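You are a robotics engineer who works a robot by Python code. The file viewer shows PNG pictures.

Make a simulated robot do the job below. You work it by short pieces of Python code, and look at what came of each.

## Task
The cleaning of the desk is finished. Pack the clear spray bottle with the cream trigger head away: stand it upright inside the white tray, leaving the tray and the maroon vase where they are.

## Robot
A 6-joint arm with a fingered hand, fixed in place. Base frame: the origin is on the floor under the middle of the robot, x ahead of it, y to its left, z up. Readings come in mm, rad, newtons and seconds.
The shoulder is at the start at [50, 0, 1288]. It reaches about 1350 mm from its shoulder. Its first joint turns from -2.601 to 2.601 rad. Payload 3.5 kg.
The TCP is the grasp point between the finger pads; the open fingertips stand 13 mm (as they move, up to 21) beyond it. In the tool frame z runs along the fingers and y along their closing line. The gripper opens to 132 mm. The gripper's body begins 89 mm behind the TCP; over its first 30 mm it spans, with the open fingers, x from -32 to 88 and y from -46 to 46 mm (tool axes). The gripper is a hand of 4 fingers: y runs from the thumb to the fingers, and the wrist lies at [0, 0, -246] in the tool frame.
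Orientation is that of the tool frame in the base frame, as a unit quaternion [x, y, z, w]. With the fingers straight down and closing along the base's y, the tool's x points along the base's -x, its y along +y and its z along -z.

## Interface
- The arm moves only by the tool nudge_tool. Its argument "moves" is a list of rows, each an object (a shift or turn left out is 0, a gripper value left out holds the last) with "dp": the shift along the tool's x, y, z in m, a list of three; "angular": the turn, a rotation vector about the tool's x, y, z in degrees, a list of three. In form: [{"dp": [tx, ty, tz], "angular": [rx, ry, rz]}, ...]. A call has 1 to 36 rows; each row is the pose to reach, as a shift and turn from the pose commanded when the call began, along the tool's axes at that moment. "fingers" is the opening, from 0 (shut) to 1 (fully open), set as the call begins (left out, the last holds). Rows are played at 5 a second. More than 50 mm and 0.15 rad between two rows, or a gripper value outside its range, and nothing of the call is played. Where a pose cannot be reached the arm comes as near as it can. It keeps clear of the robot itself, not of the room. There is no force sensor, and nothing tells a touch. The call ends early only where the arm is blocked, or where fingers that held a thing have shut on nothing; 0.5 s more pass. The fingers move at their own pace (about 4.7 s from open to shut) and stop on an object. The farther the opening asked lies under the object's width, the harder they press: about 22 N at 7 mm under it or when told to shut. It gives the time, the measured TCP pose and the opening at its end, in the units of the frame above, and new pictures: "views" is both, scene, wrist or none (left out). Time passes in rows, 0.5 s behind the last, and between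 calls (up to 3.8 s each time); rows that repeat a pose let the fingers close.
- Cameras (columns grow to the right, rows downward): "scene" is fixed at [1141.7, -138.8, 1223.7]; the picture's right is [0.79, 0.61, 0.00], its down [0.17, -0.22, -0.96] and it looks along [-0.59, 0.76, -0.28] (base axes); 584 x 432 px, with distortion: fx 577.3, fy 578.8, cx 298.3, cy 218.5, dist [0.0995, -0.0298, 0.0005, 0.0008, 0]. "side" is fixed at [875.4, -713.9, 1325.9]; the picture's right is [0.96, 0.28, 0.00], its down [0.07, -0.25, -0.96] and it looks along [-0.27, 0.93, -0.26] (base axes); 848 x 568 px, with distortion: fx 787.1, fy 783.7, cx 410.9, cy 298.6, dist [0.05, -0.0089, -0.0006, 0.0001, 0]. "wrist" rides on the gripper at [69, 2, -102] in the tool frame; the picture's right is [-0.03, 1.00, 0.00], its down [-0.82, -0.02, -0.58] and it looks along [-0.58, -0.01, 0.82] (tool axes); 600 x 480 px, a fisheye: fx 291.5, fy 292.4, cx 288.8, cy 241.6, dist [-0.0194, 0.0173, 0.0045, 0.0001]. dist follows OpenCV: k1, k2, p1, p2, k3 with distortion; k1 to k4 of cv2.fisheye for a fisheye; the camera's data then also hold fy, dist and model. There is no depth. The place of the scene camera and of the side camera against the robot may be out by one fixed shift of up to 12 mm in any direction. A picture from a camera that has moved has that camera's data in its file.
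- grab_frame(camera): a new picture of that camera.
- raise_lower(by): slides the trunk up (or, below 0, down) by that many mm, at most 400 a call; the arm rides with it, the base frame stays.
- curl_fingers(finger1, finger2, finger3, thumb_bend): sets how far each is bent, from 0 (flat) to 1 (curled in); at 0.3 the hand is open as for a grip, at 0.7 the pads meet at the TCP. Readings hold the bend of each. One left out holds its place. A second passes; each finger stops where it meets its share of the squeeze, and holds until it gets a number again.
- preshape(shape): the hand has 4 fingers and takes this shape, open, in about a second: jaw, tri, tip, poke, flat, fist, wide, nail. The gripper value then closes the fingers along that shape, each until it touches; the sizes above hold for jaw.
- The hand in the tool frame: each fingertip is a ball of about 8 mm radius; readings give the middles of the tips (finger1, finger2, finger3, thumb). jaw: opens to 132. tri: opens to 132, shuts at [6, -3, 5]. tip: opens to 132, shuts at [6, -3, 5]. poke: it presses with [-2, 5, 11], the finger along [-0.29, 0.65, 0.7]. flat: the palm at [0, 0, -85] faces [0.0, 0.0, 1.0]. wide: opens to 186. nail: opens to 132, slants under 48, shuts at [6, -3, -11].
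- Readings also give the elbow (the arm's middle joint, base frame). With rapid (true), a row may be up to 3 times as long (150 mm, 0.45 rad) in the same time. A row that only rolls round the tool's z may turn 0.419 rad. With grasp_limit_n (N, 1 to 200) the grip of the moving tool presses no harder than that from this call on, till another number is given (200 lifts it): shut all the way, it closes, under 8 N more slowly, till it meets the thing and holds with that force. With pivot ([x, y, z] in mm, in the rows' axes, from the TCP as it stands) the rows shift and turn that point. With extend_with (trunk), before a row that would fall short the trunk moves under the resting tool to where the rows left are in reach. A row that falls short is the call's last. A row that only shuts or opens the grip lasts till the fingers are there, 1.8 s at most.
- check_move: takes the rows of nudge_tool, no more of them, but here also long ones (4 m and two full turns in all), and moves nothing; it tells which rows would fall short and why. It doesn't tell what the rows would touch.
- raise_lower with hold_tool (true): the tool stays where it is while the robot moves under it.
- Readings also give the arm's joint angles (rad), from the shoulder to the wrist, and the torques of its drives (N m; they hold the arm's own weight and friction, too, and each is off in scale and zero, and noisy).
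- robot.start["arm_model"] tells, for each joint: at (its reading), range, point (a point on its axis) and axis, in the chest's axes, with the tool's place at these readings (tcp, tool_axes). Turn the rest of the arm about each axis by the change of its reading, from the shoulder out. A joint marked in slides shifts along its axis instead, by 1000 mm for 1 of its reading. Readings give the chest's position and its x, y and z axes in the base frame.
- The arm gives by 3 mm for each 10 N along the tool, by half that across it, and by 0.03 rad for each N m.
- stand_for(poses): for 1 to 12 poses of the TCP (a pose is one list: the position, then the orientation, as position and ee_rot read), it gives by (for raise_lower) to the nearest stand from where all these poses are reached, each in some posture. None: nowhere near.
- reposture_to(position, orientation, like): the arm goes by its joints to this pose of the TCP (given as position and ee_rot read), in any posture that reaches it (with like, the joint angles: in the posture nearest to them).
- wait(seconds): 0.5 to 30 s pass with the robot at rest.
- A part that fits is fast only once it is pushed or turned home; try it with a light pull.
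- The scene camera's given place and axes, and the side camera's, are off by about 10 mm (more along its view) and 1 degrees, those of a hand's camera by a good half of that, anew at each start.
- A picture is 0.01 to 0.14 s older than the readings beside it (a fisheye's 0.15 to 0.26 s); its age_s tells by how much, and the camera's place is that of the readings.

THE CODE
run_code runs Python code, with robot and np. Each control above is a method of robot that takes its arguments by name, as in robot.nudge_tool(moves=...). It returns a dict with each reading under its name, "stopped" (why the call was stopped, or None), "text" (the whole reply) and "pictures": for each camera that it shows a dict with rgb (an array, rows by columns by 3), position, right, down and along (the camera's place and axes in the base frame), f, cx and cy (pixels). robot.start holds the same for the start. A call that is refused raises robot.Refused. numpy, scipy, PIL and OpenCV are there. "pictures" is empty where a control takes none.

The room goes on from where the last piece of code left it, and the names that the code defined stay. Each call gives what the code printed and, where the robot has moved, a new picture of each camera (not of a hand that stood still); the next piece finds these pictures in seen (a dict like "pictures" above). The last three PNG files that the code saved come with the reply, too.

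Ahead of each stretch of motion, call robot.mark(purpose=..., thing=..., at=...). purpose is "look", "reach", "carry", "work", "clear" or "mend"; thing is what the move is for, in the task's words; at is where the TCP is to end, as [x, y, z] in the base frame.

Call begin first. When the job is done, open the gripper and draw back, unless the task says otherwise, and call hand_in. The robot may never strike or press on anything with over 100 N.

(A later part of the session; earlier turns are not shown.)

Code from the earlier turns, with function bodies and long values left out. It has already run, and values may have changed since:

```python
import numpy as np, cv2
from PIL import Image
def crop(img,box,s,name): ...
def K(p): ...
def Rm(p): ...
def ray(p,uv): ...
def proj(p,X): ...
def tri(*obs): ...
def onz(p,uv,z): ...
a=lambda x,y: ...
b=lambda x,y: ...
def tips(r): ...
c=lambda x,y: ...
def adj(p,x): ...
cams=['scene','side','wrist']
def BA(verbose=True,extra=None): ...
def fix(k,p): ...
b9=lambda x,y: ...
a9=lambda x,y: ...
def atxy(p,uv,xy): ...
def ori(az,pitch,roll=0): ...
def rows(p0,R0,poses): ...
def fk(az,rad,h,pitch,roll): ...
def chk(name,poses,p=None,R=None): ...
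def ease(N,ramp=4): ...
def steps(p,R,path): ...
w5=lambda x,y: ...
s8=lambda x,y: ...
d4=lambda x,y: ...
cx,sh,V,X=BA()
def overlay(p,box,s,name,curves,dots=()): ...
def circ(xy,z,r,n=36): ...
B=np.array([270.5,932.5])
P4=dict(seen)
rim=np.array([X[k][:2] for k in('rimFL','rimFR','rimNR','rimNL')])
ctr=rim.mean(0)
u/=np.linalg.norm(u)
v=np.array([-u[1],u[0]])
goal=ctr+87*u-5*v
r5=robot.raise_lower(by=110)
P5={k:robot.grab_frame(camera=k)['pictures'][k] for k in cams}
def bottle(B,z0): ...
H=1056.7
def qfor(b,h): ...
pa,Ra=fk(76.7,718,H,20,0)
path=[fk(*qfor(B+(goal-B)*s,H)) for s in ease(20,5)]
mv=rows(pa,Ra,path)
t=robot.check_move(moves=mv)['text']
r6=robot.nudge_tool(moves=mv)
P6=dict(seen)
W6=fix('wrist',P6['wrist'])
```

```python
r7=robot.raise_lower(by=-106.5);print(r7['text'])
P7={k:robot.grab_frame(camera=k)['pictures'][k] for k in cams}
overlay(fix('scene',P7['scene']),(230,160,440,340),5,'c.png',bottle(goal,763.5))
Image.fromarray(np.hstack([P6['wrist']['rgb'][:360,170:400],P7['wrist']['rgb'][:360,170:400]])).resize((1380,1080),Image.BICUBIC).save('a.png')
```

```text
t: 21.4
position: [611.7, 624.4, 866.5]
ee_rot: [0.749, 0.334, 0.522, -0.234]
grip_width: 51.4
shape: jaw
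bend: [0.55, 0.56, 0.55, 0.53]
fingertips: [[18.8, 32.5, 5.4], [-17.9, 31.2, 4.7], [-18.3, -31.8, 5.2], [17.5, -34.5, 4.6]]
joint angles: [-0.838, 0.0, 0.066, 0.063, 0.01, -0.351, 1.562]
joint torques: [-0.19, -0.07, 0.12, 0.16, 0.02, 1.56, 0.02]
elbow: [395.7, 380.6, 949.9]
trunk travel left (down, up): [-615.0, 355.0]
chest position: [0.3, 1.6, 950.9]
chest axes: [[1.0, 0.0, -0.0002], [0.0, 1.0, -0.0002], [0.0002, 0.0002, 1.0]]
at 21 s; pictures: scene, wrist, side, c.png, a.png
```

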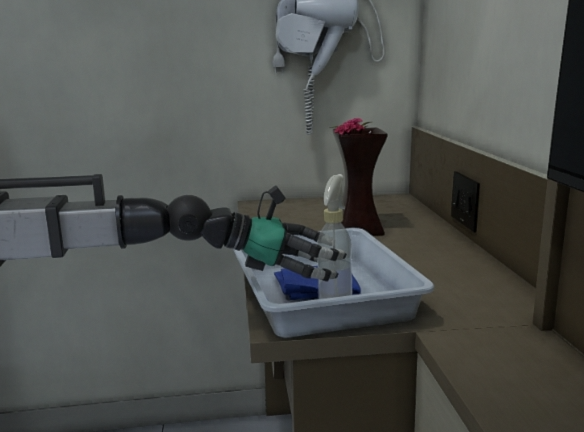

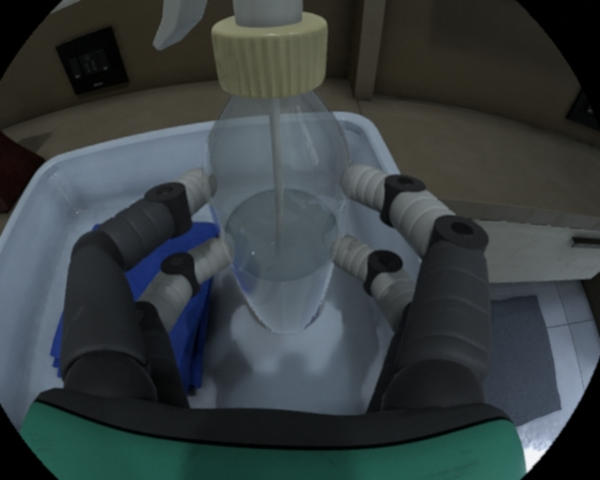

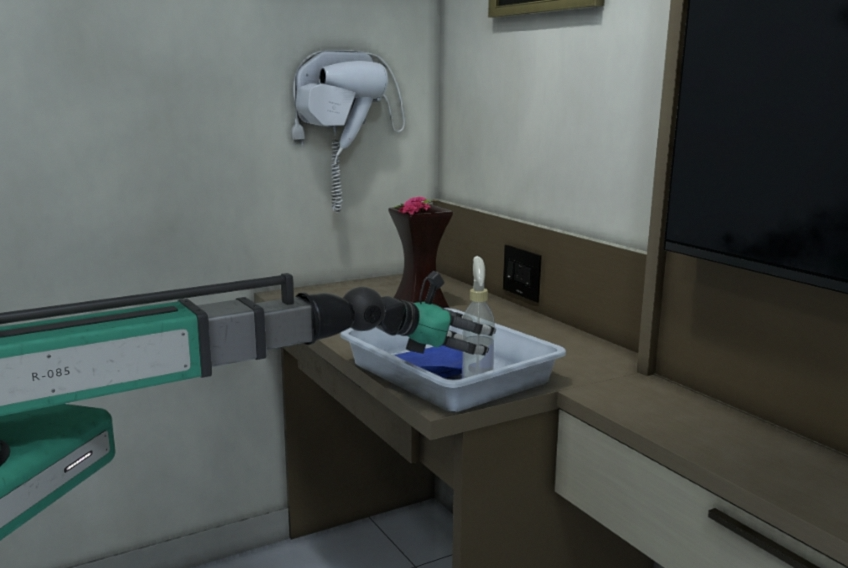

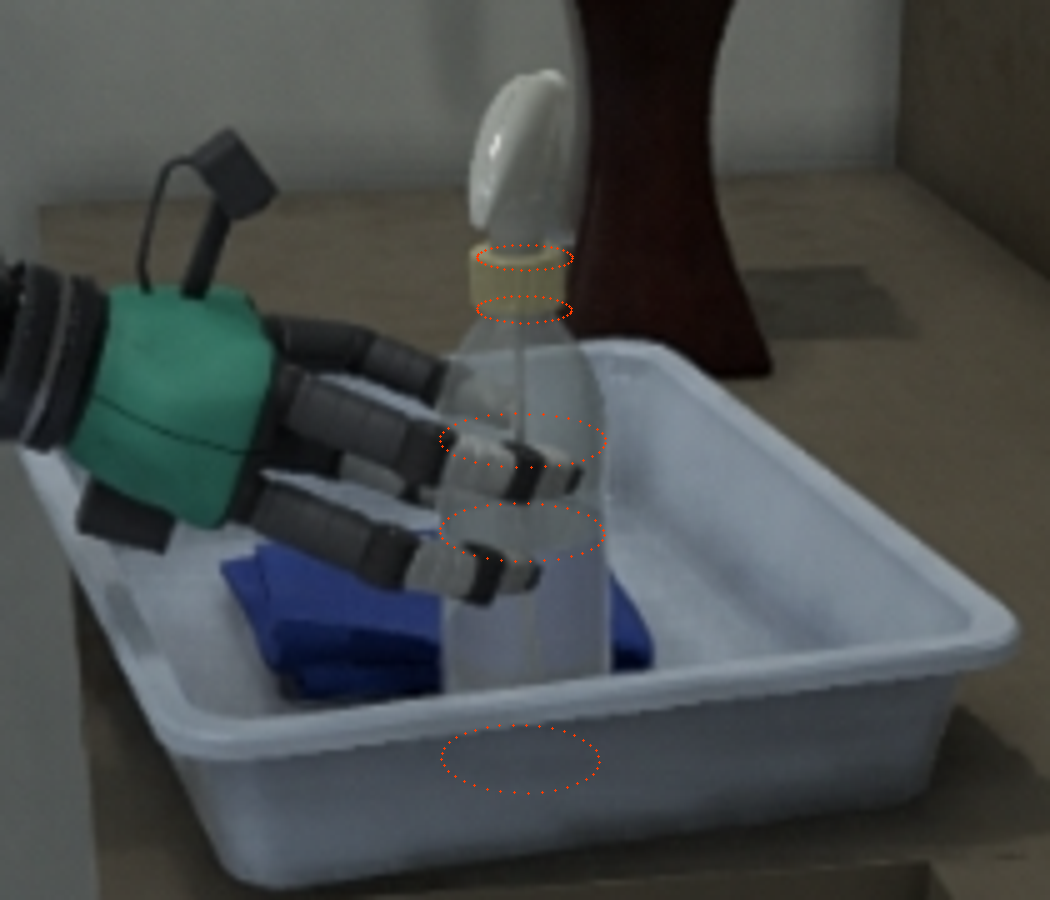

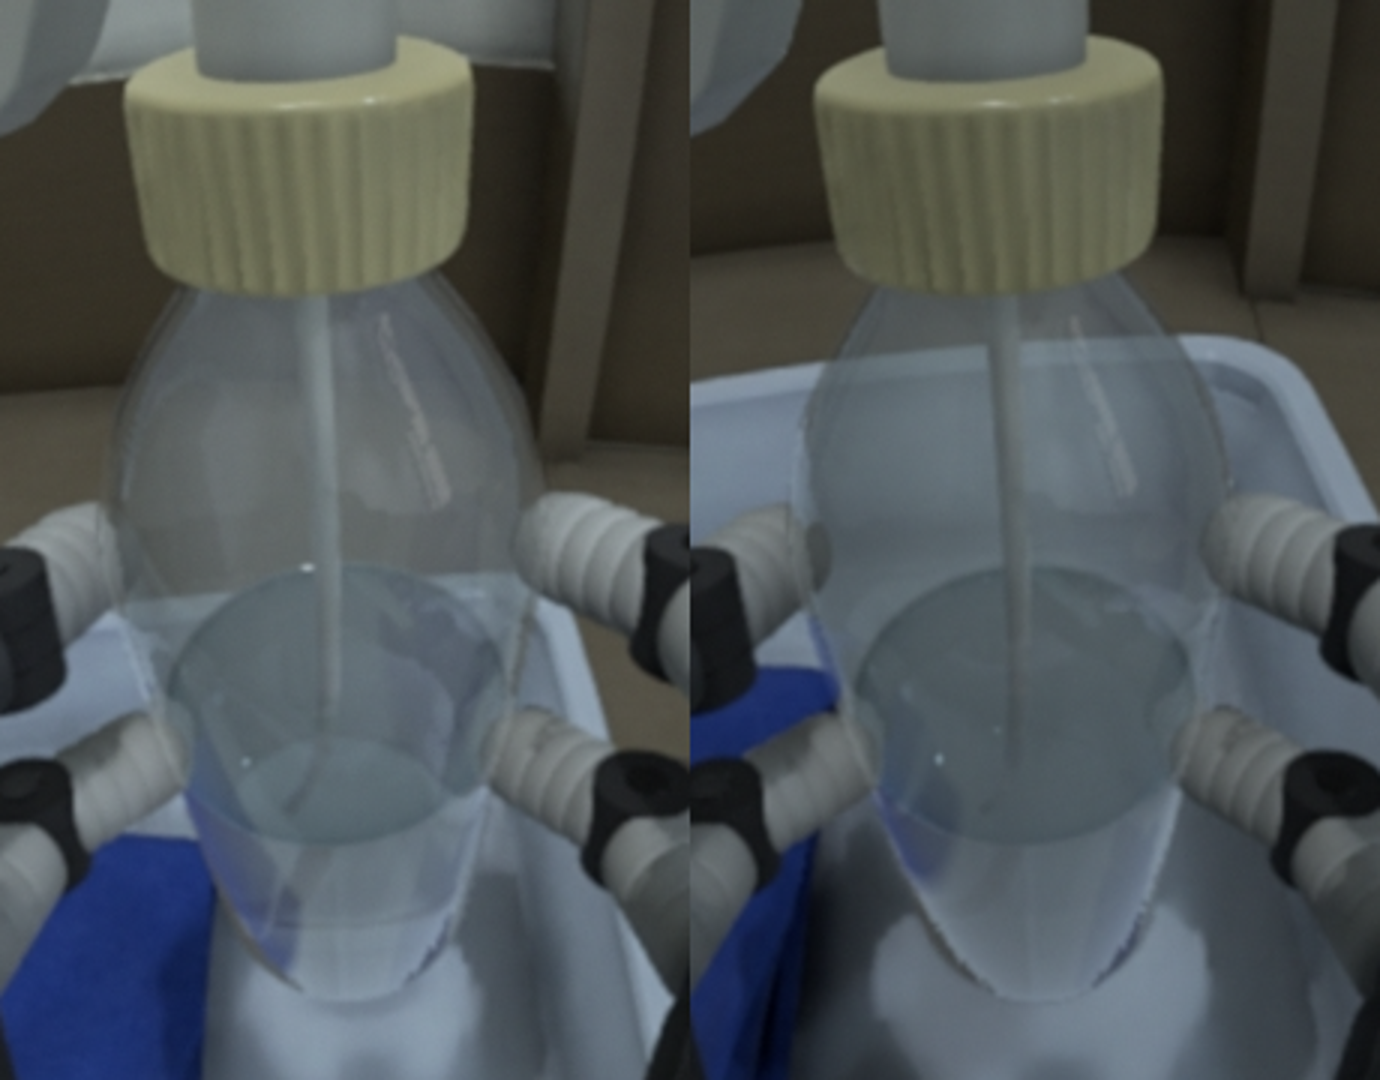

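```python
r8=robot.raise_lower(by=-3);print(r8['text'])
P8={k:robot.grab_frame(camera=k)['pictures'][k] for k in ['wrist']}
Image.fromarray(np.hstack([P7['wrist']['rgb'][:360,170:400],P8['wrist']['rgb'][:360,170:400]])).resize((1380,1080),Image.BICUBIC).save('a.png')
```

```text
t: 21.9
position: [611.5, 625.8, 863.7]
ee_rot: [0.747, 0.333, 0.525, -0.235]
grip_width: 51.4
shape: jaw
bend: [0.55, 0.56, 0.55, 0.53]
fingertips: [[18.8, 32.5, 5.4], [-17.9, 31.2, 4.7], [-18.3, -31.8, 5.2], [18.5, -34.6, 5.2]]
joint angles: [-0.838, 0.0, 0.066, 0.063, 0.01, -0.346, 1.562]
joint torques: [-0.14, -0.06, -0.74, -0.75, -0.06, -0.59, 0.05]
elbow: [392.0, 378.1, 946.5]
trunk travel left (down, up): [-612.0, 358.0]
chest position: [-0.4, -0.4, 948.1]
chest axes: [[1.0, 0.0, 0.0005], [0.0, 1.0, 0.0004], [-0.0005, -0.0004, 1.0]]
at 22 s; pictures: scene, wrist, side, a.png
```

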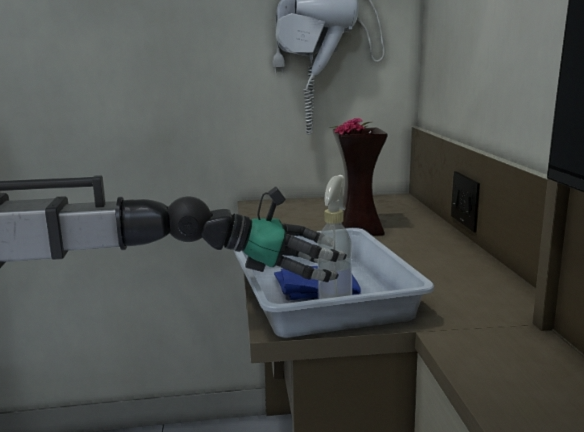

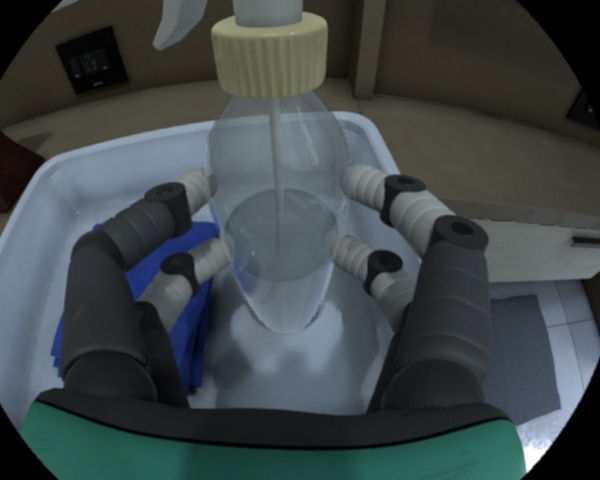

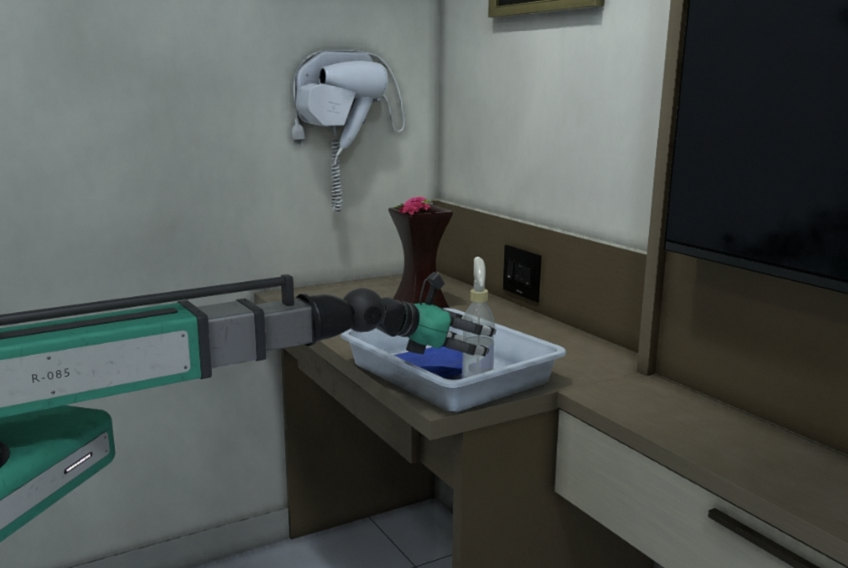

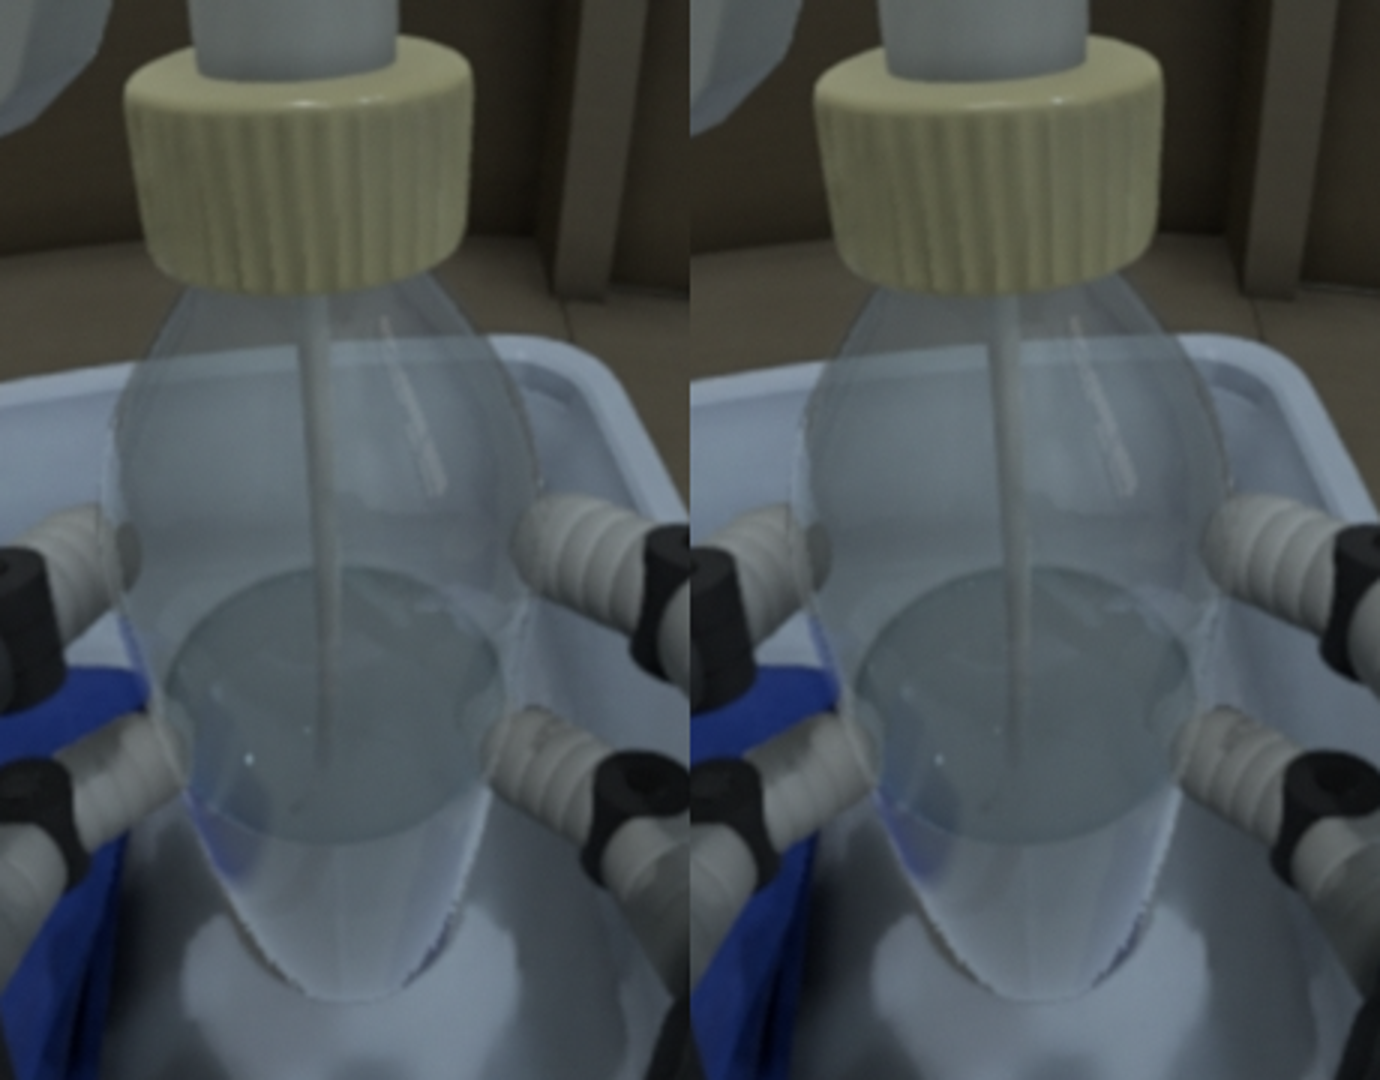

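```python
H=947.2
qa=qfor(goal,H);pa,Ra=fk(*qa)
qb=qa.copy();qb[1]=492;qb[3]=12
path=[fk(*(qa+(qb-qa)*s)) for s in ease(8,2)]
mv=rows(pa,Ra,path)
t=robot.check_move(moves=mv)['text'];print(t);assert t.startswith('every')
robot.mark(purpose='clear',thing='clear spray bottle',at=(path[-1][0]+[0,0,160]).round().tolist())
r9=robot.nudge_tool(moves=[{'dp':[0,0,0]}],fingers=0.7);print(r9['text'])
assert r9['grip_width']>80
r10=robot.nudge_tool(moves=mv,fingers=1);print(r10['text'])
assert r10['stopped'] is None and np.linalg.norm(np.array(r10['position'])-path[-1][0])<8
r11=robot.raise_lower(by=160);print(r11['text'])
```

```text
every row is in reach
fingertips at the last pose, as now bent (base frame): [[570.0, 529.0, 912.0], [564.0, 525.0, 877.0], [517.0, 567.0, 877.0], [520.0, 575.0, 913.0]]
t: 23.5
position: [612.4, 625.9, 863.1]
ee_rot: [0.749, 0.334, 0.522, -0.234]
grip_width: 88.1
shape: jaw
bend: [0.42, 0.42, 0.42, 0.44]
fingertips: [[18.1, 54.0, 6.1], [-18.3, 53.7, 5.3], [-17.9, -54.4, 4.9], [18.6, -53.8, 5.1]]
joint angles: [-0.838, 0.0, 0.066, 0.063, 0.01, -0.351, 1.562]
joint torques: [-0.23, -0.06, 0.08, 0.16, 0.01, 1.0, 0.01]
elbow: [392.0, 378.1, 946.5]
joints allow a turn about the tool's z of: [1.396, -4.538]
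trunk travel left (down, up): [-612.0, 358.0]
chest position: [0.0, -0.1, 948.1]
chest axes: [[1.0, 0.0, 0.0], [0.0, 1.0, 0.0], [0.0, 0.0, 1.0]]
t: 25.6
position: [540.5, 544.6, 896.0]
ee_rot: [0.71, 0.318, 0.573, -0.256]
grip_width: 131.6
shape: jaw
bend: [0.3, 0.3, 0.3, 0.3]
fingertips: [[18.3, 74.0, 5.0], [-17.7, 73.7, 5.1], [-18.0, -73.8, 5.0], [19.2, -74.2, 4.6]]
joint angles: [-0.838, 0.0, 0.007, 0.005, 0.01, -0.213, 1.559]
joint torques: [-0.16, -0.04, -0.1, 0.06, 0.07, 1.09, -0.03]
elbow: [309.8, 292.0, 947.8]
joints allow a turn about the tool's z of: [1.396, -4.538]
trunk travel left (down, up): [-612.0, 358.0]
chest position: [0.0, -0.1, 948.1]
chest axes: [[1.0, 0.0, 0.0], [0.0, 1.0, 0.0], [0.0, 0.0, 1.0]]
t: 27.9
position: [539.8, 546.5, 1056.4]
ee_rot: [0.71, 0.317, 0.574, -0.256]
grip_width: 131.6
shape: jaw
bend: [0.3, 0.3, 0.3, 0.3]
fingertips: [[18.3, 74.0, 5.0], [-17.7, 73.7, 5.1], [-18.0, -73.8, 5.0], [19.2, -74.2, 4.6]]
joint angles: [-0.838, 0.0, 0.007, 0.005, 0.01, -0.211, 1.559]
joint torques: [-0.16, -0.06, -0.2, -0.1, 0.02, 1.12, 0.01]
elbow: [313.2, 291.3, 1106.3]
trunk travel left (down, up): [-772.0, 198.0]
chest position: [0.5, 0.6, 1106.7]
chest axes: [[1.0, 0.0, 0.0], [0.0, 1.0, 0.0], [0.0, 0.0, 1.0]]
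at 28 s; pictures: scene, wrist, side
```

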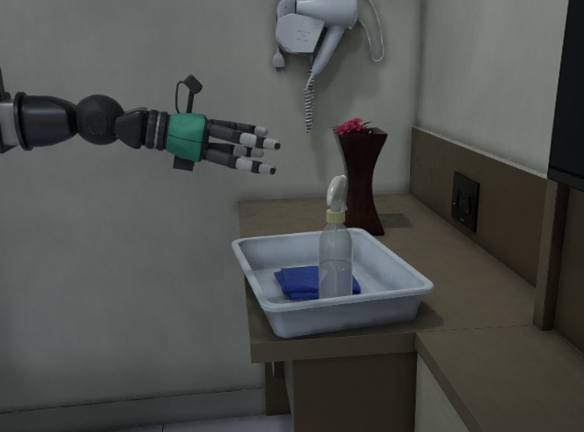

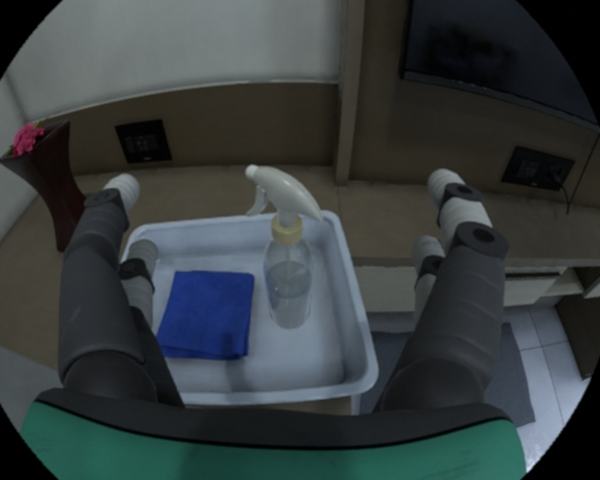

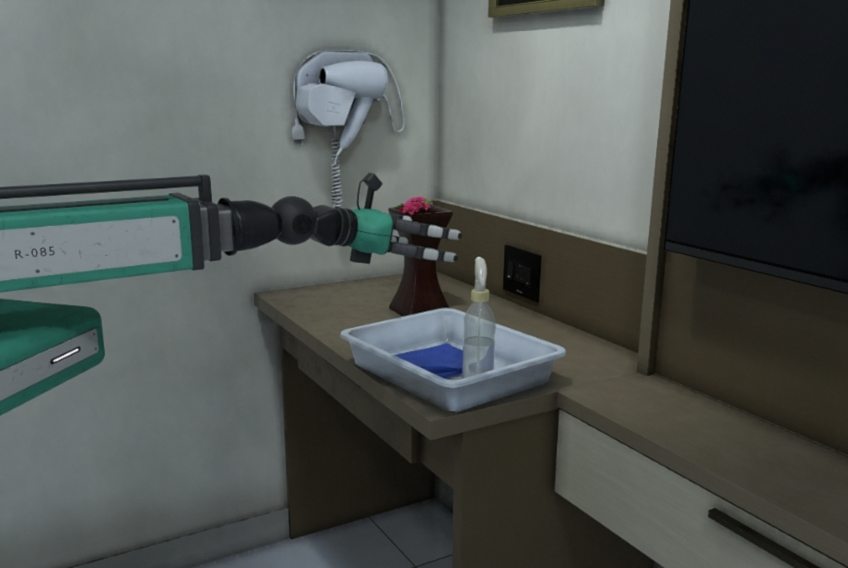

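Request:
hand_in()

```text
Handed in.
```

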